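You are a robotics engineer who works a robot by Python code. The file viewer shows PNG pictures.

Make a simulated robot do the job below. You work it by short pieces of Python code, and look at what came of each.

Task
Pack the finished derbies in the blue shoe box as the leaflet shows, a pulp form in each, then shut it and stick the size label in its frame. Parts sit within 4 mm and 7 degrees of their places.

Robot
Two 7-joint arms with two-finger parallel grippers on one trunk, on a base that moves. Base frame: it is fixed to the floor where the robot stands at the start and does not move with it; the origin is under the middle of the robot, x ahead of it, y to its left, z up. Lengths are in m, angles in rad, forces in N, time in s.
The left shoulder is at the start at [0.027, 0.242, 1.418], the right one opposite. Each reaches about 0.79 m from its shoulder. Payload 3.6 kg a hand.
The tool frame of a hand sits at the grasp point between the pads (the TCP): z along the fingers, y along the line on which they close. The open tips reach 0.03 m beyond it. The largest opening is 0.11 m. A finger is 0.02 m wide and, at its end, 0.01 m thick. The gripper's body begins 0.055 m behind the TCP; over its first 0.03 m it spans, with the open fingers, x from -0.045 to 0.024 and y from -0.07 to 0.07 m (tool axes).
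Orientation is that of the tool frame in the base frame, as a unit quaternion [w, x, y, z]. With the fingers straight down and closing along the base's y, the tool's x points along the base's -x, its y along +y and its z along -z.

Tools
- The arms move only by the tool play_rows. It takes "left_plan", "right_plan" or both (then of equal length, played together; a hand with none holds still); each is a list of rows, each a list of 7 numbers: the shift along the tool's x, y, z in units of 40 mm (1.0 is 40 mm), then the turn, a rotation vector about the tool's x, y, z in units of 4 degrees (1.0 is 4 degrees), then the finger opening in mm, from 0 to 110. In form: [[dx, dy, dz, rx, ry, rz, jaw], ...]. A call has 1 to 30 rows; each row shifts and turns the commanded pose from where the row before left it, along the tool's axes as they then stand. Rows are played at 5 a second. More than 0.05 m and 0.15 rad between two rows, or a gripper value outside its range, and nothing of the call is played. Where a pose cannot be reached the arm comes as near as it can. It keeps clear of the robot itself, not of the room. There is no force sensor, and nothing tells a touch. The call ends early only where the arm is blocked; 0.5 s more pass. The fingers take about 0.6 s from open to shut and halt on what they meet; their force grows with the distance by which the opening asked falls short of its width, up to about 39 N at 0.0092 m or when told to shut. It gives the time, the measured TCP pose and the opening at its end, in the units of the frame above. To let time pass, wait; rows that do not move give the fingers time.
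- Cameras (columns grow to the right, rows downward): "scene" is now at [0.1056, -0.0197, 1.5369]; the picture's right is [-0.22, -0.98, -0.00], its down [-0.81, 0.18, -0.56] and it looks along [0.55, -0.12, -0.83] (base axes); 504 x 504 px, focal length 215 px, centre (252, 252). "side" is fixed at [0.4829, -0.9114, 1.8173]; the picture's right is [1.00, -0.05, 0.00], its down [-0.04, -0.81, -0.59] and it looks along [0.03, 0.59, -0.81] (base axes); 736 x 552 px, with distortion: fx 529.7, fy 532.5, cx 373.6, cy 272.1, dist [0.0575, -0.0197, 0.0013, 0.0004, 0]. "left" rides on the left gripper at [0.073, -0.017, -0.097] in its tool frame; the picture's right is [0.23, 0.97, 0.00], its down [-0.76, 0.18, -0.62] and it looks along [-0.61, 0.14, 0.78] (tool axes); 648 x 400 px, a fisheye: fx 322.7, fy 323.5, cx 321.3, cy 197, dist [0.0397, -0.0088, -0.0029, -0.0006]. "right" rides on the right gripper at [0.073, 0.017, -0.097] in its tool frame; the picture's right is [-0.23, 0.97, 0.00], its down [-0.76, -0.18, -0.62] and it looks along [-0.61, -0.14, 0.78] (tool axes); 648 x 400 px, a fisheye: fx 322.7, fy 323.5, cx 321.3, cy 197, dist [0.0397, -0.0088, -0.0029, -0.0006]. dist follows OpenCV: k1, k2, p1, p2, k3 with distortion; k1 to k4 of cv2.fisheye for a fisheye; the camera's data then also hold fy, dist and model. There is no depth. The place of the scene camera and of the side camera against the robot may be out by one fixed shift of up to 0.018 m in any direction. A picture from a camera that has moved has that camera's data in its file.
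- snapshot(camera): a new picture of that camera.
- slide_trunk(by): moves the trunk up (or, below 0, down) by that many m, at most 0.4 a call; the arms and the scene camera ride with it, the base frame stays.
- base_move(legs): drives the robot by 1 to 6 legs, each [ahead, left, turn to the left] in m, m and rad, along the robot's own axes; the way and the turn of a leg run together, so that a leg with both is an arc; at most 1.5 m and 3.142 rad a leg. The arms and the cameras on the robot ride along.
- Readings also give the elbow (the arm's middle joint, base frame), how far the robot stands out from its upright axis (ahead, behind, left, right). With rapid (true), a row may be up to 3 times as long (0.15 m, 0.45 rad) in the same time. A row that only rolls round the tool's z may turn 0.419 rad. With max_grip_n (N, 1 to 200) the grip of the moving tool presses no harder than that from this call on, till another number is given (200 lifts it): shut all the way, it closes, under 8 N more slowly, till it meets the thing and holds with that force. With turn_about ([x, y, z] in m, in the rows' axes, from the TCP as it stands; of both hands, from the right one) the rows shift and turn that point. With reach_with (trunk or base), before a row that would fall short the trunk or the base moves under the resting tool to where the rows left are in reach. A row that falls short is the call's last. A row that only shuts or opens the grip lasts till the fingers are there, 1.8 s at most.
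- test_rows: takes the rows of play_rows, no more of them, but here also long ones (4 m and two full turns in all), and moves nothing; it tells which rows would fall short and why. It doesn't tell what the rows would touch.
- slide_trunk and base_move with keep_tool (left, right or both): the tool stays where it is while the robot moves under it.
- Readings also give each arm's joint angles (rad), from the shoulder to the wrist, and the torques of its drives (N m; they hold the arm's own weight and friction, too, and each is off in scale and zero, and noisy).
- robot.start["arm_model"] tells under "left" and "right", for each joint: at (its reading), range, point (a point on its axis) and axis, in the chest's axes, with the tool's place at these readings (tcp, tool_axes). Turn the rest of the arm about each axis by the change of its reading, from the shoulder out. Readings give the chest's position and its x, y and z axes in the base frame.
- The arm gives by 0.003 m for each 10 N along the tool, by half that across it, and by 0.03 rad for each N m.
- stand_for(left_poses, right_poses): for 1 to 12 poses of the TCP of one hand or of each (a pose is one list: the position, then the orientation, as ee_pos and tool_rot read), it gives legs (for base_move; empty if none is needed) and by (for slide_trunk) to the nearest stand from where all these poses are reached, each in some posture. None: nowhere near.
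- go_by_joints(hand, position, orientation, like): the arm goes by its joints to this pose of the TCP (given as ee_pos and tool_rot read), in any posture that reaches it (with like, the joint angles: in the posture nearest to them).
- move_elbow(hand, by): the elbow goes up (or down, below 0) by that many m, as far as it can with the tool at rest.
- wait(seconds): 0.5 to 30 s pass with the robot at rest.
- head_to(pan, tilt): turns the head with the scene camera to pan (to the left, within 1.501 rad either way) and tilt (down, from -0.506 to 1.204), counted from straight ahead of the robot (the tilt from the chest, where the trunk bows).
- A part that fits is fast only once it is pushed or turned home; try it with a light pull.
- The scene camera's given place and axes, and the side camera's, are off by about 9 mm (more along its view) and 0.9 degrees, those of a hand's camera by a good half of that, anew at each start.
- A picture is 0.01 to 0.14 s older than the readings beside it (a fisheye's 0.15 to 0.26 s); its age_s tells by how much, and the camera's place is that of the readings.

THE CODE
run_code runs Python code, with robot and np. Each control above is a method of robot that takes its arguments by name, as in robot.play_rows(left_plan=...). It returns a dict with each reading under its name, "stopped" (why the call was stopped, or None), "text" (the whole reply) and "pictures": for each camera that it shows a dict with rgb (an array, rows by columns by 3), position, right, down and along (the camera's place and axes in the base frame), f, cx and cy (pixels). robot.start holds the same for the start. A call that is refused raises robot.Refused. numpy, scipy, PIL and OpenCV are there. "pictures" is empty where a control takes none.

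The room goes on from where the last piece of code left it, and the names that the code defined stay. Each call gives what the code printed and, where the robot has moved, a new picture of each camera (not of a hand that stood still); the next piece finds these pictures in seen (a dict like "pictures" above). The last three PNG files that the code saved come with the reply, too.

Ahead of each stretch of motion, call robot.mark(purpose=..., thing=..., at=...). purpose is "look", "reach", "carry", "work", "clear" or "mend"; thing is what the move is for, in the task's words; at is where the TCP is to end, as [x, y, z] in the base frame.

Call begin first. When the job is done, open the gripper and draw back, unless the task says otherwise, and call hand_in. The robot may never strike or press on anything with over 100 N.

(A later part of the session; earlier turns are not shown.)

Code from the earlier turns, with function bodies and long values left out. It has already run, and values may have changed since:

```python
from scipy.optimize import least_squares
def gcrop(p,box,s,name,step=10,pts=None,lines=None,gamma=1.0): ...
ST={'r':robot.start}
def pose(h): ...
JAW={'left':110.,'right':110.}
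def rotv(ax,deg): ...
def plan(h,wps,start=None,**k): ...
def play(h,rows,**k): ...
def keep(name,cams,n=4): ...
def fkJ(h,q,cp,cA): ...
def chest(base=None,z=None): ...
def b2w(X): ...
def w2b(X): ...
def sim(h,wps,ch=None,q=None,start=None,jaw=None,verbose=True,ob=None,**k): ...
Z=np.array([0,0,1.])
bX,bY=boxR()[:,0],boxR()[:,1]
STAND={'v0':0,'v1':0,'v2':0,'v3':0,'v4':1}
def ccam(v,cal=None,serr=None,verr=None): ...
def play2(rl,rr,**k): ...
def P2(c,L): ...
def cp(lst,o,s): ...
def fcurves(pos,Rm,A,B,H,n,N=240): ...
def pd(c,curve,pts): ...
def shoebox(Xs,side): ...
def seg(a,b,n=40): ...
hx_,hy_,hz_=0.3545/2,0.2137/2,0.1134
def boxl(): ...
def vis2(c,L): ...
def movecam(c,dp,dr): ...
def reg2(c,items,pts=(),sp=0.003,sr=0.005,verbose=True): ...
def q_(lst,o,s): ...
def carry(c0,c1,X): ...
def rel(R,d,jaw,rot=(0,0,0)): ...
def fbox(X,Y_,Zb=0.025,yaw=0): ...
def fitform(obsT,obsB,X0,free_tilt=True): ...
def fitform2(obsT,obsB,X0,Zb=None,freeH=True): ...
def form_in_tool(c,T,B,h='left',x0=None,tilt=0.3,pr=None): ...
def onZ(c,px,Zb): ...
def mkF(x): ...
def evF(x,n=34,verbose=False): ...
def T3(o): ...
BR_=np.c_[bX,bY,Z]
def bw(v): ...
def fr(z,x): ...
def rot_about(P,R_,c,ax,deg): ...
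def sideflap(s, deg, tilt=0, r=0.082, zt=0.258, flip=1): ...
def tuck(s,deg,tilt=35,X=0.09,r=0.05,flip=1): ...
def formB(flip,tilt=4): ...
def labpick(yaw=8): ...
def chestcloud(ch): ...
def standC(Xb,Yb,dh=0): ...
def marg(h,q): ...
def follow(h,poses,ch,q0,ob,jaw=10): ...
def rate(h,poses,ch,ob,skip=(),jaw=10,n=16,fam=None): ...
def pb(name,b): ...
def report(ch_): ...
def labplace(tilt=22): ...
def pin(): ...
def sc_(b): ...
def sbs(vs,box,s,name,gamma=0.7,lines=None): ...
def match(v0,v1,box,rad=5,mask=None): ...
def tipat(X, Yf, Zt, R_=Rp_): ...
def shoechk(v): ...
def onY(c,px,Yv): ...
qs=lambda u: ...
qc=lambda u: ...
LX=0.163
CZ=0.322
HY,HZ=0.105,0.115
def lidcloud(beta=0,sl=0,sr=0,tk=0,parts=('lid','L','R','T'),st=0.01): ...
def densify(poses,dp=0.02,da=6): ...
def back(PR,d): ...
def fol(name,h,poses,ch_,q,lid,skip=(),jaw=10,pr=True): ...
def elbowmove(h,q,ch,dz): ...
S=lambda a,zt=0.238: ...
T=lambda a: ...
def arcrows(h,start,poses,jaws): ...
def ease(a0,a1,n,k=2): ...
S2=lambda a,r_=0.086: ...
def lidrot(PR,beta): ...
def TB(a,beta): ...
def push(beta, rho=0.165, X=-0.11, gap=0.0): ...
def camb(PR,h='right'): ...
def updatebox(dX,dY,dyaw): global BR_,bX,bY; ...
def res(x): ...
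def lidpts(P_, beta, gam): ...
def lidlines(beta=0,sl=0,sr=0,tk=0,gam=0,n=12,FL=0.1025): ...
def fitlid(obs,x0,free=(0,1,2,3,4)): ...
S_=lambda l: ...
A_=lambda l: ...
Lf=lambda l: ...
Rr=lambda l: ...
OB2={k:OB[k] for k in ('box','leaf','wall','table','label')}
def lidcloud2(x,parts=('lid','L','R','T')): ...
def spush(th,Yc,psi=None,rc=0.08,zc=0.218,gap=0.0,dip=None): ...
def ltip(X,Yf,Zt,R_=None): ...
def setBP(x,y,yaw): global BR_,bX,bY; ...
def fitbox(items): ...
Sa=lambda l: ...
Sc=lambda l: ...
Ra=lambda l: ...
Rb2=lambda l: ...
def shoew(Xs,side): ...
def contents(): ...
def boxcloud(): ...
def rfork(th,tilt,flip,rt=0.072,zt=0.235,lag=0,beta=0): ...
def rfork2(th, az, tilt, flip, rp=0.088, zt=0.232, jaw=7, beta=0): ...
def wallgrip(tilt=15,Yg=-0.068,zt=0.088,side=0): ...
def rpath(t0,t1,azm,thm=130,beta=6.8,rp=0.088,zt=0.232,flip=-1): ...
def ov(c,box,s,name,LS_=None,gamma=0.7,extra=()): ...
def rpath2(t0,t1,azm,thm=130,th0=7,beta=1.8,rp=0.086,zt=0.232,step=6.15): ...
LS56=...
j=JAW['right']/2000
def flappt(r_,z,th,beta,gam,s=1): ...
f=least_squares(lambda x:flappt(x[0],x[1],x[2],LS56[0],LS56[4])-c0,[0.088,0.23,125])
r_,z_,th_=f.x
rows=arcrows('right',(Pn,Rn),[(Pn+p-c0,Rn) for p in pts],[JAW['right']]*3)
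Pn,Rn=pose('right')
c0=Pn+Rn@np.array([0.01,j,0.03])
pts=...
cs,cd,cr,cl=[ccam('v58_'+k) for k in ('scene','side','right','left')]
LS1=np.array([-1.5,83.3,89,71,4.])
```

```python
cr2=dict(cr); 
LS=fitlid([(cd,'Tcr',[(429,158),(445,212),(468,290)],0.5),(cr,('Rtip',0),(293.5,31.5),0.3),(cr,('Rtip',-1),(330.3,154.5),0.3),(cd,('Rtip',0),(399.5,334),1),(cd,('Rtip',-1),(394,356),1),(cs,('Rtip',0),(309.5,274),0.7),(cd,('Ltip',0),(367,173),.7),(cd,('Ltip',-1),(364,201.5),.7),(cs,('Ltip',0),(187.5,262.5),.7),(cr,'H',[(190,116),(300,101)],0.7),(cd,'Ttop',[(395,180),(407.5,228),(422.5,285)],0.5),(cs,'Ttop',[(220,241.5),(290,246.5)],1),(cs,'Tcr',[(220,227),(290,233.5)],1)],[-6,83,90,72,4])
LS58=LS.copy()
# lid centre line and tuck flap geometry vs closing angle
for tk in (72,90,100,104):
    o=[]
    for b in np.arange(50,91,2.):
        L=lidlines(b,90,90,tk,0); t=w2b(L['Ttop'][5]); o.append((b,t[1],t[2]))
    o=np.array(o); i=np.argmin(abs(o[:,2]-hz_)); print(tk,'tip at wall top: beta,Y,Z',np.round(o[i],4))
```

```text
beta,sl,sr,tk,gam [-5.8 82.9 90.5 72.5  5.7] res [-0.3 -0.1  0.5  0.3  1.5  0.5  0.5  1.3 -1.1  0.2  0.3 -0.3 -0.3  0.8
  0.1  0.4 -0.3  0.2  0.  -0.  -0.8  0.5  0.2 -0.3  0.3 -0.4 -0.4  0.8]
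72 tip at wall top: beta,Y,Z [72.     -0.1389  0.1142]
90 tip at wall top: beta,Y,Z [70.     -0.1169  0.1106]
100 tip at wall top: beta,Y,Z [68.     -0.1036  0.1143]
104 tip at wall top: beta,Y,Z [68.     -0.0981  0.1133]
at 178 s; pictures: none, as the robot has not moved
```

```python
def lidpose(PR_,beta,gam):
    P_=lidpts(w2b(PR_[0])[None],beta,gam)[0]; return P_,rotv(bX,beta)@PR_[1]
def lfork(th,az,tilt,flip,rt=0.070,zt=0.232,jaw=7,beta=-6,gam=4.5):
    zd=bw([np.sin(np.radians(tilt)),0,-np.cos(np.radians(tilt))]); R_=rotv(Z,az)@fr(zd,-flip*bX)
    t=np.radians(th); a=np.radians(az)
    rad=bw([-np.cos(t),-np.sin(t),0]); n=bw([np.sin(t),-np.cos(t),0]); na=bw([np.sin(a),-np.cos(a),0])
    tipc=b2w(np.array([-LX,0.105,zt]))+rad*rt
    if th-az>0.1: tipc=tipc-n*0.0018+na*(jaw/2000)
    return lidpose((tipc-0.03*R_[:,2],R_),beta,gam)
PL,RL=pose('left'); qL=np.array(ST['r']['left_joint angles']); ch=chest()
print(np.round(BR_.T@RL,2)); print(np.round(BR_.T@lfork(83,83,45,1)[1],2))
for t in (35,42,50):
  for azm in (107,119,131):
    pl=[lfork(th,min(th,azm),t,1,jaw=7+max(0,th-azm)) for th in np.arange(83,131.1,6)]
    q,E0,M0,D0,w0=fol('pre','left',[(PL,RL),back((PL,RL),0.05),back(pl[0],0.065),pl[0]],ch,qL,lidcloud2(LS,('T','lid')),skip=('fing-box',),pr=False,jaw=20)
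    q1,E,M,D,w=fol('fork','left',pl,ch,q,lidcloud2(LS,('T',)),pr=False,jaw=10)
    print(t,azm,'pre e%.3f m%.2f d%.2f'%(E0,M0,D0),q.round(1),w0,'| e%.3f m%.2f d%.2f'%(E,M,D),q1.round(1),w, 'wrist',np.round(w2b(fkJ('left',q1,*ch)[0][5]),2))
```

```text
[[ 0.01 -1.   -0.01]
 [-0.97 -0.01  0.26]
 [-0.26  0.   -0.97]]
[[-0.09 -0.99  0.09]
 [-0.77  0.12  0.62]
 [-0.63 -0.01 -0.78]]
35 107 pre e0.000 m0.63 d0.08 [ 0.4  0.3 -0.7  1.6  0.8 -1.5  0.7] [(0.016, 'body-lid'), (0.044, 'flange-lid')] | e0.000 m0.35 d0.12 [ 0.4 -0.1 -0.7  1.4  0.4 -1.7  1.2] [(-0.004, 'body-lid'), (0.018, 'flange-lid')] wrist [-0.07 -0.02  0.43]
35 119 pre e0.000 m0.63 d0.08 [ 0.4  0.3 -0.7  1.6  0.8 -1.5  0.7] [(0.016, 'body-lid'), (0.044, 'flange-lid')] | e0.000 m0.26 d0.12 [ 0.4 -0.1 -0.7  1.4  0.2 -1.7  1.4] [(-0.006, 'body-lid'), (0.011, 'flange-lid')] wrist [-0.05 -0.01  0.43]
35 131 pre e0.000 m0.63 d0.08 [ 0.4  0.3 -0.7  1.6  0.8 -1.5  0.7] [(0.016, 'body-lid'), (0.044, 'flange-lid')] | e0.000 m0.18 d0.12 [ 0.4 -0.2 -0.6  1.3  0.1 -1.8  1.6] [(-0.007, 'body-lid'), (0.004, 'flange-lid')] wrist [-0.03 -0.    0.43]
42 107 pre e0.000 m0.57 d0.08 [ 0.3  0.3 -0.7  1.7  0.7 -1.3  0.6] [(0.028, 'body-lid'), (0.049, 'body-box')] | e0.000 m0.35 d0.11 [ 0.3 -0.  -0.7  1.5  0.2 -1.5  1.2] [(0.006, 'body-lid'), (0.031, 'flange-lid')] wrist [-0.06 -0.05  0.41]
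42 119 pre e0.000 m0.57 d0.08 [ 0.3  0.3 -0.7  1.7  0.7 -1.3  0.6] [(0.028, 'body-lid'), (0.049, 'body-box')] | e0.000 m0.25 d0.11 [ 0.3 -0.2 -0.7  1.4  0.  -1.6  1.4] [(0.001, 'body-lid'), (0.022, 'fore-chest')] wrist [-0.04 -0.03  0.41]
42 131 pre e0.000 m0.57 d0.08 [ 0.3  0.3 -0.7  1.7  0.7 -1.3  0.6] [(0.028, 'body-lid'), (0.049, 'body-box')] | e0.000 m0.15 d0.11 [ 0.3 -0.2 -0.6  1.3 -0.1 -1.7  1.5] [(-0.002, 'body-lid'), (0.001, 'fore-chest')] wrist [-0.02 -0.02  0.41]
50 107 pre e0.000 m0.53 d0.08 [ 0.3  0.4 -0.7  1.7  0.5 -1.1  0.6] [(0.042, 'body-lid'), (0.049, 'body-box')] | e0.000 m0.34 d0.12 [ 0.2 -0.1 -0.7  1.5 -0.1 -1.3  1.1] [(0.021, 'body-lid'), (0.034, 'fore-chest')] wrist [-0.05 -0.07  0.39]
50 119 pre e0.000 m0.53 d0.08 [ 0.3  0.4 -0.7  1.7  0.5 -1.1  0.6] [(0.042, 'body-lid'), (0.049, 'body-box')] | e0.000 m0.22 d0.12 [ 0.2 -0.2 -0.7  1.4 -0.2 -1.4  1.3] [(0.005, 'fore-chest'), (0.016, 'body-lid')] wrist [-0.03 -0.05  0.39]
50 131 pre e0.000 m0.53 d0.08 [ 0.3  0.4 -0.7  1.7  0.5 -1.1  0.6] [(0.042, 'body-lid'), (0.049, 'body-box')] | e0.000 m0.11 d0.12 [ 0.2 -0.3 -0.6  1.3 -0.4 -1.5  1.5] [(-0.021, 'fore-chest'), (0.01, 'body-lid')] wrist [-0.01 -0.04  0.39]
at 178 s; pictures: none, as the robot has not moved
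```

```python
for t,zt in ((45,0.205),(50,0.21),(55,0.215)):
  for azm in (107,119,131):
   for eb in (0,0.05):
    pl=[lfork(th,min(th,azm),t,1,zt=zt,rt=0.068,jaw=7+max(0,th-azm)) for th in np.arange(83,131.1,6)]
    q,E0,M0,D0,w0=fol('pre','left',[(PL,RL),back((PL,RL),0.05),back(pl[0],0.065),pl[0]],ch,qL,lidcloud2(LS,('T','lid')),skip=('fing-box',),pr=False,jaw=20)
    if eb: q=elbowmove('left',q,ch,eb)
    q1,E,M,D,w=fol('fork','left',pl,ch,q,lidcloud2(LS,('T',)),pr=False,jaw=10)
    print(t,zt,azm,eb,q.round(1),'| e%.3f m%.2f d%.2f'%(E,M,D),q1.round(1),w)
```

```text
45 0.205 107 0 [ 0.3  0.3 -0.8  1.6  0.6 -1.1  0.6] | e0.000 m0.34 d0.12 [ 0.2 -0.1 -0.7  1.4  0.  -1.3  1.1] [(0.03, 'body-lid'), (0.04, 'fore-chest')]
45 0.205 107 0.05 [ 0.6  0.5 -1.2  1.6  0.6 -1.   1. ] | e0.000 m0.53 d0.11 [ 0.5  0.1 -1.1  1.4  0.3 -1.4  1.5] [(0.03, 'body-lid'), (0.044, 'flange-lid')]
45 0.205 119 0 [ 0.3  0.3 -0.8  1.6  0.6 -1.1  0.6] | e0.000 m0.23 d0.12 [ 0.2 -0.2 -0.7  1.3 -0.1 -1.4  1.3] [(0.013, 'fore-chest'), (0.023, 'body-lid')]
45 0.205 119 0.05 [ 0.6  0.5 -1.2  1.6  0.6 -1.   1. ] | e0.000 m0.42 d0.11 [ 0.5  0.  -1.   1.3  0.2 -1.6  1.7] [(0.023, 'body-lid'), (0.037, 'flange-lid')]
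45 0.205 131 0 [ 0.3  0.3 -0.8  1.6  0.6 -1.1  0.6] | e0.000 m0.13 d0.12 [ 0.3 -0.3 -0.6  1.2 -0.3 -1.5  1.5] [(-0.01, 'fore-chest'), (0.019, 'body-lid')]
45 0.205 131 0.05 [ 0.6  0.5 -1.2  1.6  0.6 -1.   1. ] | e0.000 m0.32 d0.11 [ 0.5 -0.1 -1.   1.2  0.1 -1.7  1.9] [(0.019, 'body-lid'), (0.029, 'flange-lid')]
50 0.21 107 0 [ 0.3  0.4 -0.8  1.6  0.5 -1.   0.6] | e0.000 m0.33 d0.13 [ 0.2 -0.1 -0.7  1.4 -0.1 -1.2  1.1] [(0.032, 'fore-chest'), (0.036, 'body-lid')]
50 0.21 107 0.05 [ 0.6  0.5 -1.2  1.6  0.4 -0.9  1.1] | e0.000 m0.53 d0.12 [ 0.4  0.1 -1.1  1.4  0.1 -1.4  1.5] [(0.036, 'body-lid'), (0.053, 'flange-lid')]
50 0.21 119 0 [ 0.3  0.4 -0.8  1.6  0.5 -1.   0.6] | e0.000 m0.21 d0.13 [ 0.2 -0.2 -0.6  1.3 -0.3 -1.3  1.3] [(0.002, 'fore-chest'), (0.03, 'body-lid')]
50 0.21 119 0.05 [ 0.6  0.5 -1.2  1.6  0.4 -0.9  1.1] | e0.000 m0.41 d0.12 [ 0.4  0.  -1.   1.3  0.1 -1.5  1.7] [(0.03, 'body-lid'), (0.045, 'flange-lid')]
50 0.21 131 0 [ 0.3  0.4 -0.8  1.6  0.5 -1.   0.6] | e0.000 m0.09 d0.13 [ 0.2 -0.3 -0.6  1.2 -0.5 -1.4  1.5] [(-0.024, 'fore-chest'), (0.024, 'body-lid')]
50 0.21 131 0.05 [ 0.6  0.5 -1.2  1.6  0.4 -0.9  1.1] | e0.000 m0.30 d0.12 [ 0.4 -0.1 -0.9  1.2 -0.  -1.7  1.8] [(0.024, 'body-lid'), (0.035, 'fore-chest')]
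55 0.215 107 0 [ 0.2  0.4 -0.8  1.6  0.4 -0.8  0.6] | e0.000 m0.30 d0.14 [ 0.1 -0.1 -0.6  1.5 -0.3 -1.1  1.1] [(0.023, 'fore-chest'), (0.042, 'body-lid')]
55 0.215 107 0.05 [ 0.6  0.6 -1.2  1.6  0.3 -0.8  1.2] | e0.000 m0.54 d0.12 [ 0.4  0.1 -1.1  1.5 -0.  -1.3  1.5] [(0.042, 'body-lid'), (0.062, 'flange-lid')]
55 0.215 119 0 [ 0.2  0.4 -0.8  1.6  0.4 -0.8  0.6] | e0.000 m0.17 d0.14 [ 0.1 -0.2 -0.6  1.3 -0.5 -1.2  1.3] [(-0.01, 'fore-chest'), (0.036, 'body-lid')]
55 0.215 119 0.05 [ 0.6  0.6 -1.2  1.6  0.3 -0.8  1.2] | e0.000 m0.41 d0.12 [ 0.4  0.  -1.   1.3 -0.1 -1.5  1.7] [(0.036, 'body-lid'), (0.054, 'flange-lid')]
55 0.215 131 0 [ 0.2  0.4 -0.8  1.6  0.4 -0.8  0.6] | e0.000 m0.05 d0.14 [ 0.2 -0.3 -0.5  1.2 -0.7 -1.3  1.5] [(-0.032, 'fore-chest'), (0.03, 'body-lid')]
55 0.215 131 0.05 [ 0.6  0.6 -1.2  1.6  0.3 -0.8  1.2] | e0.000 m0.28 d0.12 [ 0.4 -0.1 -0.9  1.2 -0.2 -1.6  1.9] [(0.028, 'fore-chest'), (0.03, 'body-lid')]
at 178 s; pictures: none, as the robot has not moved
```

```python
def Rleft(psi=30,dip=38):
    p,d=np.radians(psi),np.radians(dip)
    return fr(bw([np.sin(p)*np.cos(d),np.cos(p)*np.cos(d),-np.sin(d)]),-Z)
def touch(c,n,R_,gap=0.0,hw=0.0115):
    # shut fingertips (box 0.02 x 2*hw) touch the plane through c whose outward normal is n, by their foremost corner
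    cs_=[R_@np.array([x,y,0.03]) for x in (-0.009,0.009) for y in (-hw,hw)]
    k=np.array([v@n for v in cs_]); w=np.exp(-(k-k.min())/0.0015); o=(np.array(cs_)*w[:,None]).sum(0)/w.sum()
    return c-o+n*(gap+o@n-k.min()),R_
def lflap(th,R_,r_=0.068,z=0.215,beta=2,gam=1,gap=0):
    t=np.radians(th); n=rotv(bX,beta)@bw([-np.sin(t),np.cos(t),0])
    return touch(flappt(r_,z,th,beta,gam,s=-1),n,R_,gap)
def tuckp(tk,beta,R_,X=-0.06,rt=0.055,gam=1,gap=0):
    t=np.radians(tk); n0=np.array([0,np.cos(t),np.sin(t)])
    c=lidpts(np.array([[X,0.105-rt*np.sin(t),CZ+rt*np.cos(t)]])+0.0018*n0,beta,gam)[0]
    return touch(c,rotv(bX,beta)@bw(n0),R_,gap)
def lidp(beta,R_,X=0.04,rho=0.168,gam=1,gap=0):
    c=lidpts(np.array([[X,0.105+0.0018,HZ+rho]]),beta,gam)[0]
    return touch(c,rotv(bX,beta)@bY,R_,gap)
def lc(b,sl=90,tk=72,parts=('lid','L','R','T'),g=1): return lidcloud2([b,sl,90,tk,g],parts)
for psi,dip in ((20,40),(30,38),(30,48)):
    RLf=Rleft(psi,dip); print(psi,dip)
    a0=lflap(83,RLf,gap=0.012)
    q,*_=fol('toflap','left',[(PL,RL),back((PL,RL),0.05),back(a0,0.05),a0],ch,qL,lc(2,83),skip=('fing-box',),jaw=3)
    q,*_=fol('flap','left',[lflap(t,RLf) for t in (83,95,107,119,131)],ch,q,lc(2,131,parts=('T','lid')),jaw=3)
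    for B in (32,):
        q,*_=fol('totuck','left',[lflap(131,RLf),back(lflap(100,RLf),0.05),tuckp(72,B,RLf,gap=0.02)],ch,q,lc(2,parts=('T','lid')),jaw=3)
        for tk in (72,100,130):
            q,*_=fol('tuck%d'%tk,'left',[tuckp(tk,B,RLf)]*2,ch,q,lc(B,tk=tk),skip=('fing-lid',),jaw=3)
    for B in (50,67,72):
        q,*_=fol('ent%d'%B,'left',[tuckp(103,B,RLf,rt=0.055 if B<70 else 0.04)]*2,ch,q,lc(B,tk=103),skip=('fing-lid',),jaw=3)
PR,RR=pose('right'); qR=np.array(ST['r']['right_joint angles'])
for nm,xd in (('x=+Y',bY),('x=+X+Y',bY+bX),('x=-X+Y',bY-bX)):
  for side in (15,30):
    RRc=fr(bw([-np.sin(np.radians(side)),0,-np.cos(np.radians(side))]),xd); print(nm,side)
    b0=lidp(-6,RRc,gam=4.5,gap=0.02); w1=back((PR,RR),0.025); w2=(b2w(np.array([0.27,0.02,0.31])),fr(RR[:,2]+RRc[:,2],RR[:,0]+RRc[:,0])); w3=(b2w(np.array([0.23,0.19,0.32])),RRc)
    q,*_=fol('around','right',[(PR,RR),w1,w2,w3,b0],ch,qR,lidcloud2(LS),jaw=10)
    for B in (2,32,67,90):
        q,*_=fol('lid%d'%B,'right',[lidp(B,RRc)]*2,ch,q,lc(B),skip=('fing-lid',),jaw=3)
```

```text
20 40
  toflap   err 0.0000 lim 0.70 dq 0.14 [ 0.3  0.6 -0.8  1.6  0.7 -0.6  0.2] [(0.014, 'fing-lid'), (0.022, 'body-lid')]
  flap     err 0.0000 lim 0.79 dq 0.05 [ 0.2  0.4 -0.8  1.6  0.6 -0.7  0.3] [(0.038, 'body-lid'), (0.045, 'fing-lid')]
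  totuck   err 0.0000 lim 0.30 dq 0.07 [-0.1  0.4 -0.8  2.2  0.4 -1.2  0.6] [(0.013, 'wrist-chest'), (0.02, 'fore-chest')]
  tuck72   err 0.0000 lim 0.37 dq 0.00 [-0.1  0.4 -0.8  2.1  0.3 -1.1  0.5] [(0.022, 'wrist-chest'), (0.027, 'fore-chest')]
  tuck100  err 0.0000 lim 0.48 dq 0.00 [-0.   0.3 -0.8  2.   0.3 -1.   0.5] [(0.034, 'wrist-chest'), (0.039, 'fore-chest')]
  tuck130  err 0.0000 lim 0.61 dq 0.00 [-0.   0.3 -0.8  1.9  0.3 -0.9  0.5] [(0.057, 'body-lid'), (0.059, 'fore-chest')]
  ent50    err 0.0000 lim 0.61 dq 0.00 [-0.2  0.4 -0.8  1.9  0.1 -0.7  0.5] [(0.044, 'wrist-chest'), (0.053, 'fore-chest')]
  ent67    err 0.0000 lim 0.76 dq 0.00 [-0.2  0.4 -0.8  1.7 -0.1 -0.5  0.5] [(0.014, 'fing-box'), (0.05, 'body-lid')]
  ent72    err 0.0000 lim 0.75 dq 0.00 [-0.2  0.4 -0.8  1.7 -0.1 -0.5  0.5] [(0.012, 'fing-box'), (0.05, 'body-lid')]
30 38
  toflap   err 0.0001 lim 0.71 dq 0.22 [ 0.4  0.6 -1.   1.5  1.2 -0.5 -0.3] [(0.015, 'fing-lid'), (0.027, 'body-lid')]
  flap     err 0.0000 lim 0.86 dq 0.07 [ 0.3  0.5 -0.9  1.5  0.9 -0.6 -0.1] [(0.039, 'body-lid'), (0.041, 'fing-lid')]
  totuck   err 0.0000 lim 0.32 dq 0.08 [-0.   0.5 -0.8  2.2  0.6 -1.1  0.4] [(0.034, 'wrist-chest'), (0.039, 'body-lid')]
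  tuck72   err 0.0000 lim 0.39 dq 0.00 [-0.   0.5 -0.8  2.1  0.5 -1.   0.3] [(0.043, 'wrist-chest'), (0.052, 'body-lid')]
  tuck100  err 0.0000 lim 0.50 dq 0.00 [ 0.   0.4 -0.8  2.   0.5 -0.9  0.3] [(0.056, 'wrist-chest'), (0.061, 'body-lid')]
  tuck130  err 0.0000 lim 0.63 dq 0.00 [ 0.   0.4 -0.8  1.9  0.5 -0.8  0.2] [(0.048, 'body-lid'), (0.083, 'wrist-chest')]
  ent50    err 0.0000 lim 0.63 dq 0.00 [-0.1  0.5 -0.8  1.9  0.4 -0.6  0.2] [(0.056, 'body-lid'), (0.067, 'wrist-chest')]
  ent67    err 0.0001 lim 0.84 dq 0.00 [-0.1  0.4 -0.9  1.7  0.3 -0.4  0.1] [(0.014, 'fing-box'), (0.04, 'body-lid')]
  ent72    err 0.0000 lim 0.84 dq 0.00 [-0.1  0.4 -0.9  1.6  0.3 -0.4  0.1] [(0.011, 'fing-box'), (0.041, 'body-lid')]
30 48
  toflap   err 0.0000 lim 0.71 dq 0.15 [ 0.4  0.5 -0.8  1.5  1.1 -0.9 -0.1] [(0.014, 'fing-lid'), (0.022, 'body-lid')]
  flap     err 0.0000 lim 0.79 dq 0.05 [ 0.4  0.4 -0.8  1.5  0.9 -0.9  0. ] [(0.018, 'body-lid'), (0.03, 'flange-lid')]
  totuck   err 0.0000 lim 0.32 dq 0.07 [ 0.1  0.4 -0.8  2.2  0.7 -1.4  0.5] [(0.018, 'body-lid'), (0.03, 'flange-lid')]
  tuck72   err 0.0000 lim 0.39 dq 0.00 [ 0.1  0.4 -0.9  2.1  0.7 -1.3  0.5] [(0.046, 'wrist-chest'), (0.054, 'fore-chest')]
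  tuck100  err 0.0000 lim 0.48 dq 0.00 [ 0.1  0.4 -0.9  2.   0.6 -1.2  0.5] [(0.058, 'wrist-chest'), (0.062, 'fore-chest')]
  tuck130  err 0.0000 lim 0.61 dq 0.00 [ 0.1  0.4 -0.9  1.9  0.6 -1.1  0.4] [(0.042, 'body-lid'), (0.079, 'wrist-chest')]
  ent50    err 0.0001 lim 0.58 dq 0.00 [-0.   0.5 -0.9  1.9  0.4 -1.   0.4] [(0.051, 'body-lid'), (0.057, 'wrist-chest')]
  ent67    err 0.0000 lim 0.77 dq 0.00 [-0.   0.5 -0.9  1.7  0.3 -0.7  0.3] [(0.016, 'fing-box'), (0.035, 'body-lid')]
  ent72    err 0.0000 lim 0.78 dq 0.00 [-0.   0.4 -0.9  1.7  0.3 -0.7  0.3] [(0.013, 'fing-box'), (0.04, 'body-lid')]
x=+Y 15
  around   err 0.0000 lim 0.17 dq 0.17 [ 0.7  0.4 -0.8  1.3  1.5 -1.8 -1.7] [(0.001, 'fing-lid'), (0.024, 'body-lid')]
  lid2     err 0.0000 lim 0.84 dq 0.00 [ 0.7  0.4 -0.8  1.6  1.5 -1.9 -1.5] [(0.025, 'body-lid'), (0.064, 'flange-lid')]
  lid32    err 0.0000 lim 0.70 dq 0.00 [ 0.5  0.5 -0.9  1.8  1.4 -1.8 -1.3] [(0.039, 'body-lid'), (0.078, 'flange-lid')]
  lid67    err 0.0000 lim 0.72 dq 0.00 [ 0.3  0.4 -0.9  1.8  1.1 -1.6 -1.4] [(0.061, 'body-lid'), (0.091, 'fing-box')]
  lid90    err 0.0000 lim 0.78 dq 0.00 [ 0.2  0.4 -1.   1.6  0.9 -1.4 -1.5] [(0.036, 'fing-box'), (0.073, 'body-lid')]
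x=+Y 30
  around   err 0.0001 lim 0.19 dq 0.20 [ 0.7  0.6 -0.8  1.4  1.6 -1.4 -1.9] [(0.001, 'fing-lid'), (0.004, 'body-lid')]
  lid2     err 0.0000 lim 0.90 dq 0.00 [ 0.6  0.6 -0.9  1.6  1.5 -1.4 -1.8] [(0.004, 'body-lid'), (0.051, 'flange-lid')]
  lid32    err 0.0000 lim 0.64 dq 0.00 [ 0.5  0.7 -0.9  1.9  1.3 -1.3 -1.6] [(0.021, 'body-lid'), (0.067, 'flange-lid')]
  lid67    err 0.0000 lim 0.67 dq 0.00 [ 0.3  0.6 -1.   1.8  1.  -1.2 -1.6] [(0.043, 'body-lid'), (0.089, 'flange-lid')]
  lid90    err 0.0000 lim 0.86 dq 0.00 [ 0.2  0.5 -1.   1.7  0.9 -1.  -1.7] [(0.036, 'fing-box'), (0.054, 'body-lid')]
x=+X+Y 15
  around   err 0.0000 lim 0.17 dq 0.18 [ 0.7  0.3 -0.6  1.3  1.4 -1.9 -0.9] [(0.001, 'fing-lid'), (0.023, 'body-lid')]
  lid2     err 0.0000 lim 0.75 dq 0.00 [ 0.6  0.3 -0.6  1.5  1.4 -2.  -0.8] [(0.026, 'body-lid'), (0.066, 'flange-lid')]
  lid32    err 0.0000 lim 0.71 dq 0.00 [ 0.4  0.4 -0.7  1.8  1.3 -2.  -0.6] [(0.038, 'body-lid'), (0.078, 'flange-lid')]
  lid67    err 0.0000 lim 0.71 dq 0.00 [ 0.2  0.4 -0.8  1.8  1.  -1.7 -0.7] [(0.06, 'body-lid'), (0.09, 'fing-box')]
  lid90    err 0.0000 lim 0.70 dq 0.00 [ 0.1  0.3 -0.8  1.6  0.9 -1.5 -0.8] [(0.033, 'fing-box'), (0.073, 'body-lid')]
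x=+X+Y 30
  around   err 0.0001 lim 0.19 dq 0.17 [ 0.7  0.5 -0.7  1.3  1.6 -1.5 -1.2] [(0.001, 'fing-lid'), (0.009, 'body-lid')]
  lid2     err 0.0000 lim 0.92 dq 0.00 [ 0.6  0.6 -0.8  1.6  1.5 -1.5 -1.1] [(0.007, 'body-lid'), (0.053, 'flange-lid')]
  lid32    err 0.0000 lim 0.66 dq 0.00 [ 0.4  0.6 -0.8  1.9  1.3 -1.4 -0.9] [(0.021, 'body-lid'), (0.065, 'flange-lid')]
  lid67    err 0.0000 lim 0.67 dq 0.00 [ 0.2  0.6 -0.9  1.8  1.  -1.2 -0.9] [(0.043, 'body-lid'), (0.087, 'cam-lid')]
  lid90    err 0.0000 lim 0.86 dq 0.00 [ 0.1  0.5 -0.9  1.7  0.9 -1.  -1.1] [(0.033, 'fing-box'), (0.054, 'body-lid')]
x=-X+Y 15
  around   err 0.0000 lim 0.18 dq 0.16 [ 0.8  0.4 -0.9  1.3  1.5 -1.7 -2.5] [(0.001, 'fing-lid'), (0.026, 'wrist-chest')]
  lid2     err 0.0000 lim 0.72 dq 0.00 [ 0.7  0.5 -0.9  1.5  1.5 -1.8 -2.3] [(0.034, 'body-lid'), (0.065, 'flange-lid')]
  lid32    err 0.0000 lim 0.70 dq 0.00 [ 0.6  0.5 -1.   1.8  1.4 -1.7 -2.1] [(0.045, 'body-lid'), (0.077, 'flange-lid')]
  lid67    err 0.0000 lim 0.71 dq 0.00 [ 0.4  0.5 -1.   1.8  1.1 -1.6 -2.1] [(0.067, 'body-lid'), (0.09, 'fing-box')]
  lid90    err 0.0000 lim 0.79 dq 0.00 [ 0.3  0.4 -1.1  1.6  0.9 -1.4 -2.2] [(0.03, 'fing-box'), (0.073, 'body-lid')]
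x=-X+Y 30
  around   err 0.0001 lim 0.03 dq 0.22 [ 0.8  0.6 -0.9  1.3  1.6 -1.3 -2.7] [(0.001, 'fing-lid'), (0.016, 'body-lid')]
  lid2     err 0.0000 lim 0.51 dq 0.00 [ 0.7  0.7 -0.9  1.6  1.6 -1.3 -2.5] [(0.015, 'body-lid'), (0.05, 'flange-lid')]
  lid32    err 0.0000 lim 0.66 dq 0.00 [ 0.5  0.7 -1.   1.9  1.3 -1.2 -2.3] [(0.027, 'body-lid'), (0.062, 'flange-lid')]
  lid67    err 0.0000 lim 0.66 dq 0.00 [ 0.3  0.6 -1.1  1.9  1.  -1.1 -2.2] [(0.051, 'body-lid'), (0.087, 'flange-lid')]
  lid90    err 0.0000 lim 0.62 dq 0.00 [ 0.3  0.6 -1.1  1.7  0.9 -0.9 -2.4] [(0.032, 'fing-box'), (0.054, 'body-lid')]
at 178 s; pictures: none, as the robot has not moved
```

```python
RLf=Rleft(30,42); RRc=fr(bw([-np.sin(np.radians(15)),0,-np.cos(np.radians(15))]),bY+0.3*bX)
a0=lflap(83,RLf,beta=4,gap=0.014)
wl=[(*back((PL,RL),0.055),26),(back(a0,0.04)[0]+0.0*bY,RLf,0),(*a0,0)]
Rm=fr(RR[:,2]+RRc[:,2],RR[:,0]+RRc[:,0])
b1=lidp(4,RRc,gam=1)
bw_=w2b(b1[0]); print(bw_)
wr=[(back((PR,RR),0.02)[0]+0.015*bX,RR,40),(b2w(np.array([0.265,0.0,0.30])),Rm,0),(b2w(np.array([0.235,0.185,0.318])),RRc,0),(b2w(np.array([bw_[0]+0.01,0.185,bw_[2]])),RRc,0)]
obn={**OB2,'lid':lidcloud2(LS),'chest':chestcloud(ch)}
sim('left',wl,ob=obn,jaw=26,blend=0.03); sim('right',wr,ob=obn,blend=[0.02,0.06,0.05])
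rr=plan('right',wr,blend=[0.02,0.06,0.05],v=0.042,w=0.13); print(len(rr))
JAW['left']=26; rl=plan('left',wl,blend=0.03,n=len(rr)-2); JAW['left']=0
rl=[[0,0,0,0,0,0,26]]*2+rl
print(robot.test_rows(left_plan=rl,right_plan=rr)['text'])
```

```text
[0.0397 0.1089 0.3138]
10 rows err 0.0001 lim 0.74 dq 0.21 q [ 0.37  0.6  -0.88  1.51  1.13 -0.63 -0.23] elbow [ 0.1   -0.057  1.288] [('fing-box', 0.008, 0), ('fing-lid', 0.014, 9), ('upper-chest', 0.027, 1), ('body-lid', 0.045, 9), ('fing-leaf', 0.063, 9)]
16 rows err 0.0001 lim 0.17 dq 0.26 q [ 0.78  0.34 -0.69  1.21  1.44 -1.82 -1.47] elbow [ 0.51  -0.666  1.335] [('fing-lid', 0.016, 1), ('upper-chest', 0.026, 15), ('body-lid', 0.036, 15), ('wrist-chest', 0.04, 0), ('fore-chest', 0.054, 0)]
15
every row is in reach
at 178 s; pictures: scene, side
```

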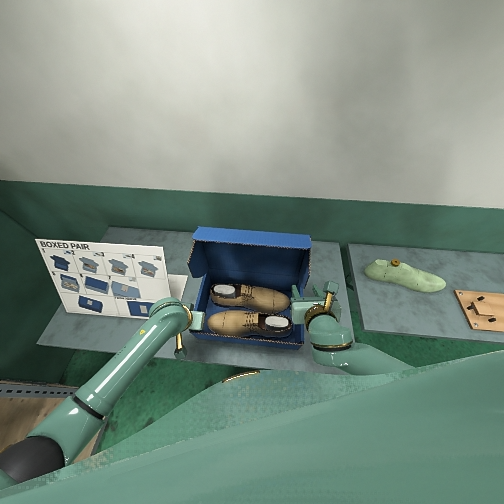

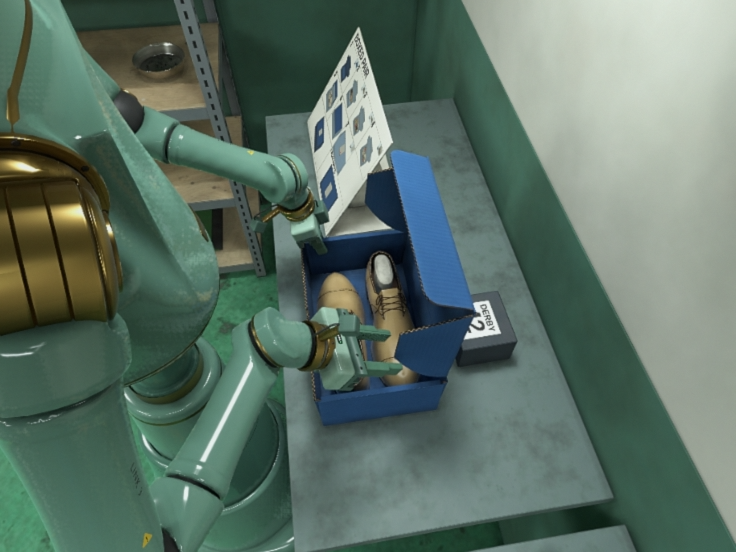

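```python
wr[0]=(back((PR,RR),0.03)[0]+0.015*bX,RR,40); wr[1]=(b2w(np.array([0.27,-0.005,0.30])),Rm,0)
rr=plan('right',wr,blend=[0.02,0.06,0.05],v=0.040,w=0.125)
JAW['left']=26; rl=plan('left',wl,blend=0.03,n=len(rr)-3); JAW['left']=0
rl=[[0,0,0,0,0,0,26]]*3+rl
robot.mark(purpose='reach',thing='back of the lid (right hand) and left side flap (left hand)',at=[float(v) for v in wr[-1][0]])
r=play2(rl,rr,max_grip_n=200)
STAND['v59']=3; keep('v59',['right','side','scene','left'])
cs,cd,cr,cl=[ccam('v59_'+k) for k in ('scene','side','right','left')]
gcrop(cl,(0,0,648,400),2,'a.png',step=20,gamma=0.7,lines=vis2(cl,boxl()+list(lidlines(*LS).values())))
gcrop(cr,(0,0,648,400),2,'b.png',step=20,gamma=0.7,lines=vis2(cr,boxl()+list(lidlines(*LS).values())))
```

```text
t 181.3 stopped: None base [0.1465, -0.4755, 0.44] chest [0.1487, -0.4751, 1.5332]
left [0.5007, -0.1585, 1.0765] [0.4, 0.187, 0.893, -0.083] open 0.0001 elbow [0.0978, -0.0563, 1.2879] q [0.36, 0.604, -0.871, 1.527, 1.105, -0.623, -0.199] tq [11.57, 2.9, 5.45, 4.36, 0.1, 0.52, 0.01]
right [0.6957, -0.4008, 1.1664] [-0.125, 0.988, -0.088, -0.025] open 0.0 elbow [0.511, -0.6667, 1.3372] q [0.782, 0.344, -0.71, 1.225, 1.45, -1.826, -1.457] tq [14.01, 1.53, 4.47, 5.45, 0.08, 0.17, 0.02]
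at 181 s; pictures: scene, right, left, side, a.png, b.png
```

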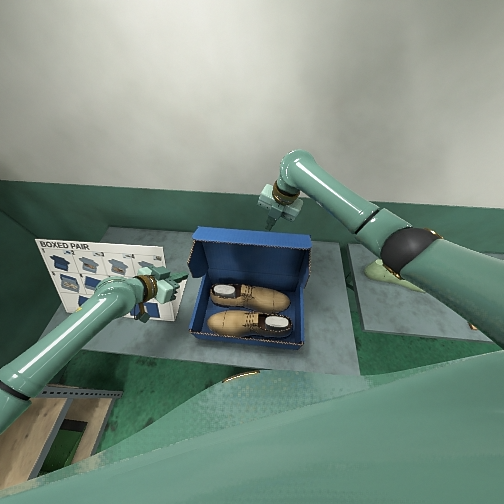

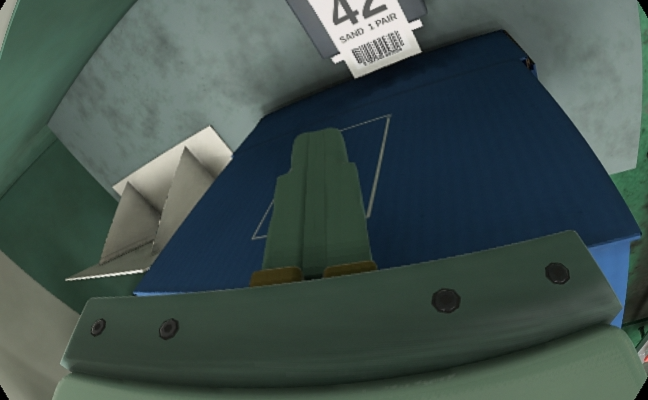

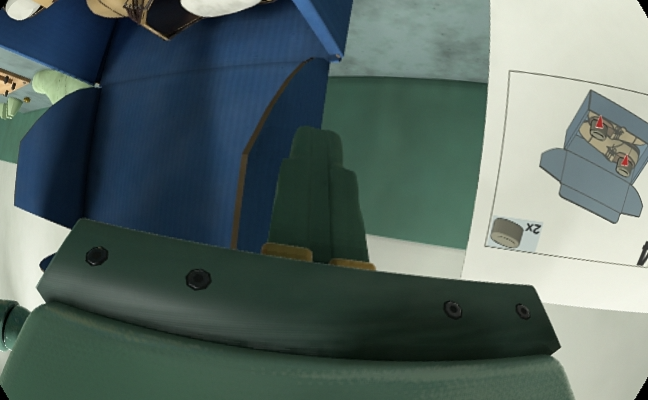

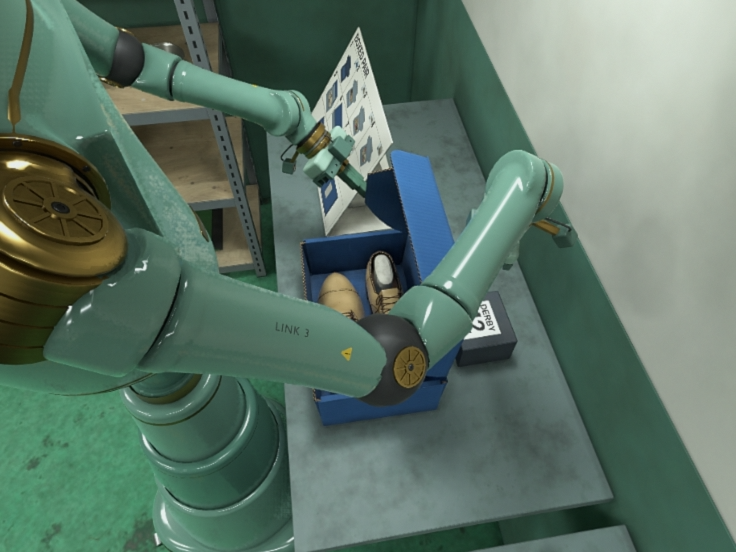

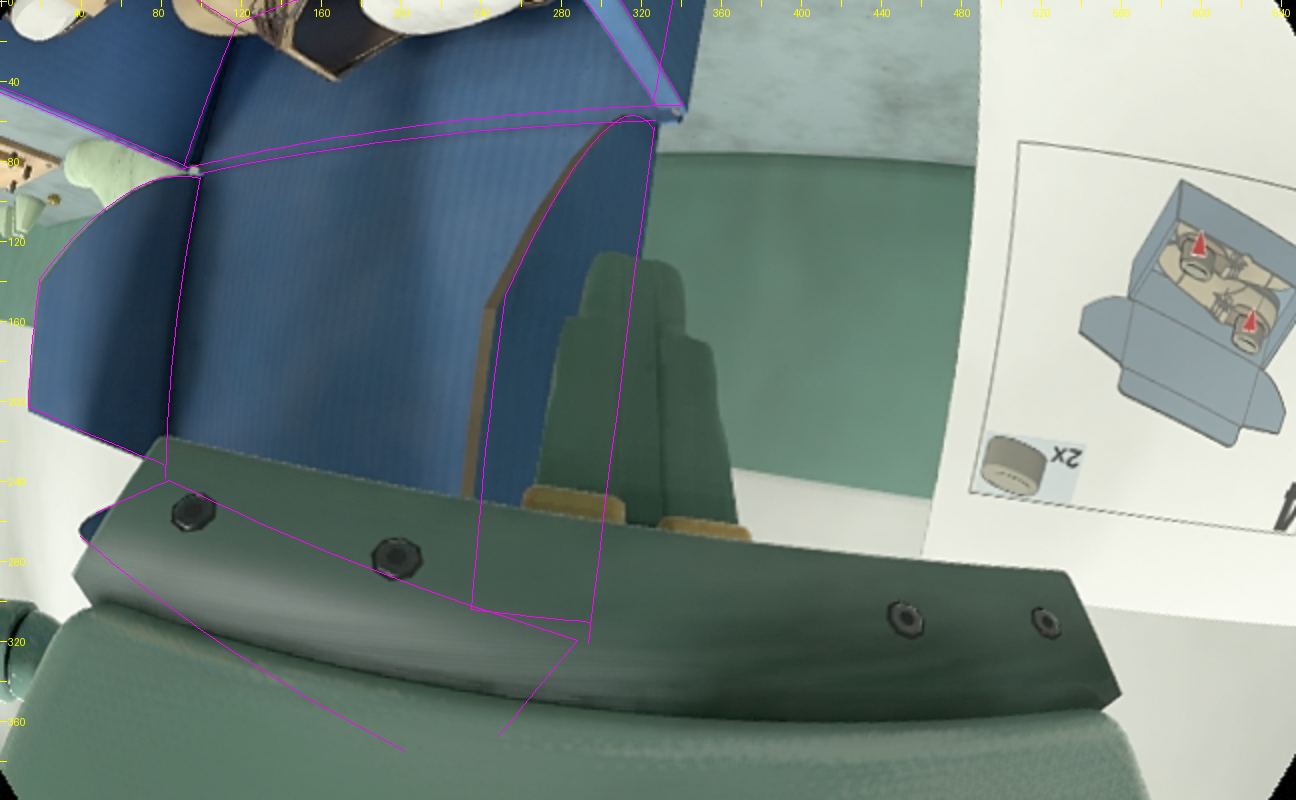

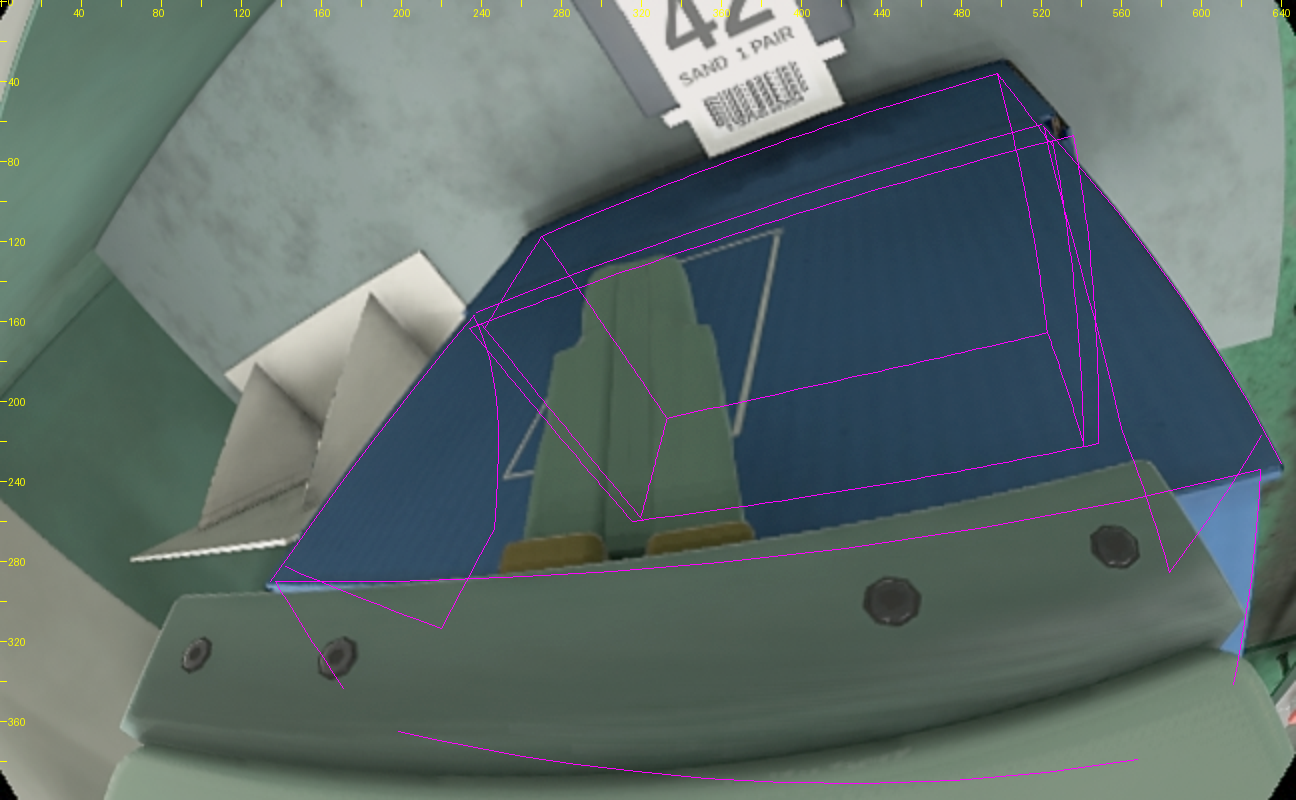

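```python
PR,RR=pose('right'); PL,RL=pose('left')
ts=[0.3,0.6,0.82,0.95,1]
pr=[(PR+(b1[0]-PR)*t,RRc) for t in ts]
robot.mark(purpose='work',thing='lid: bring it upright and back it',at=[float(v) for v in b1[0]])
r=play('right',arcrows('right',(PR,RR),pr,[0]*5))
pl=[lflap(th,RLf,beta=4) for th in (84,93,103,113,121,126)]
robot.mark(purpose='work',thing='left side flap: fold it to a right angle',at=[float(v) for v in pl[-1][0]])
r=play('left',arcrows('left',(PL,RL),pl,[0]*len(pl)))
STAND['v60']=3; keep('v60',['right','side','scene','left'])
cs,cd,cr,cl=[ccam('v60_'+k) for k in ('scene','side','right','left')]
LS1=np.array([4,126,90.5,72,1.])
ov(cd,(300,130,450,290),4.5,'a.png',LS1); ov(cs,(160,210,370,370),4.5,'b.png',LS1); ov(cl,(0,0,420,260),2.6,'c.png',LS1)
```

```text
t 182.6 stopped: None base [0.1466, -0.4755, 0.44] chest [0.1499, -0.4756, 1.5323]
right [0.6195, -0.3983, 1.1634] [-0.13, 0.987, -0.088, -0.024] open 0.0 elbow [0.4909, -0.703, 1.3092] q [0.641, 0.415, -0.768, 1.574, 1.447, -1.873, -1.206] tq [11.95, 0.16, 4.09, 4.99, 0.54, 0.2, 0.06]
t 184.2 stopped: None base [0.1465, -0.4755, 0.44] chest [0.1498, -0.4753, 1.5323]
left [0.5181, -0.2187, 1.0752] [0.397, 0.194, 0.893, -0.085] open 0.0001 elbow [0.1139, -0.0925, 1.263] q [0.333, 0.461, -0.86, 1.539, 0.904, -0.71, -0.045] tq [12.3, 0.72, 4.26, 5.81, 0.34, 1.01, -0.08]
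at 184 s; pictures: scene, right, left, side, a.png, b.png, c.png
```

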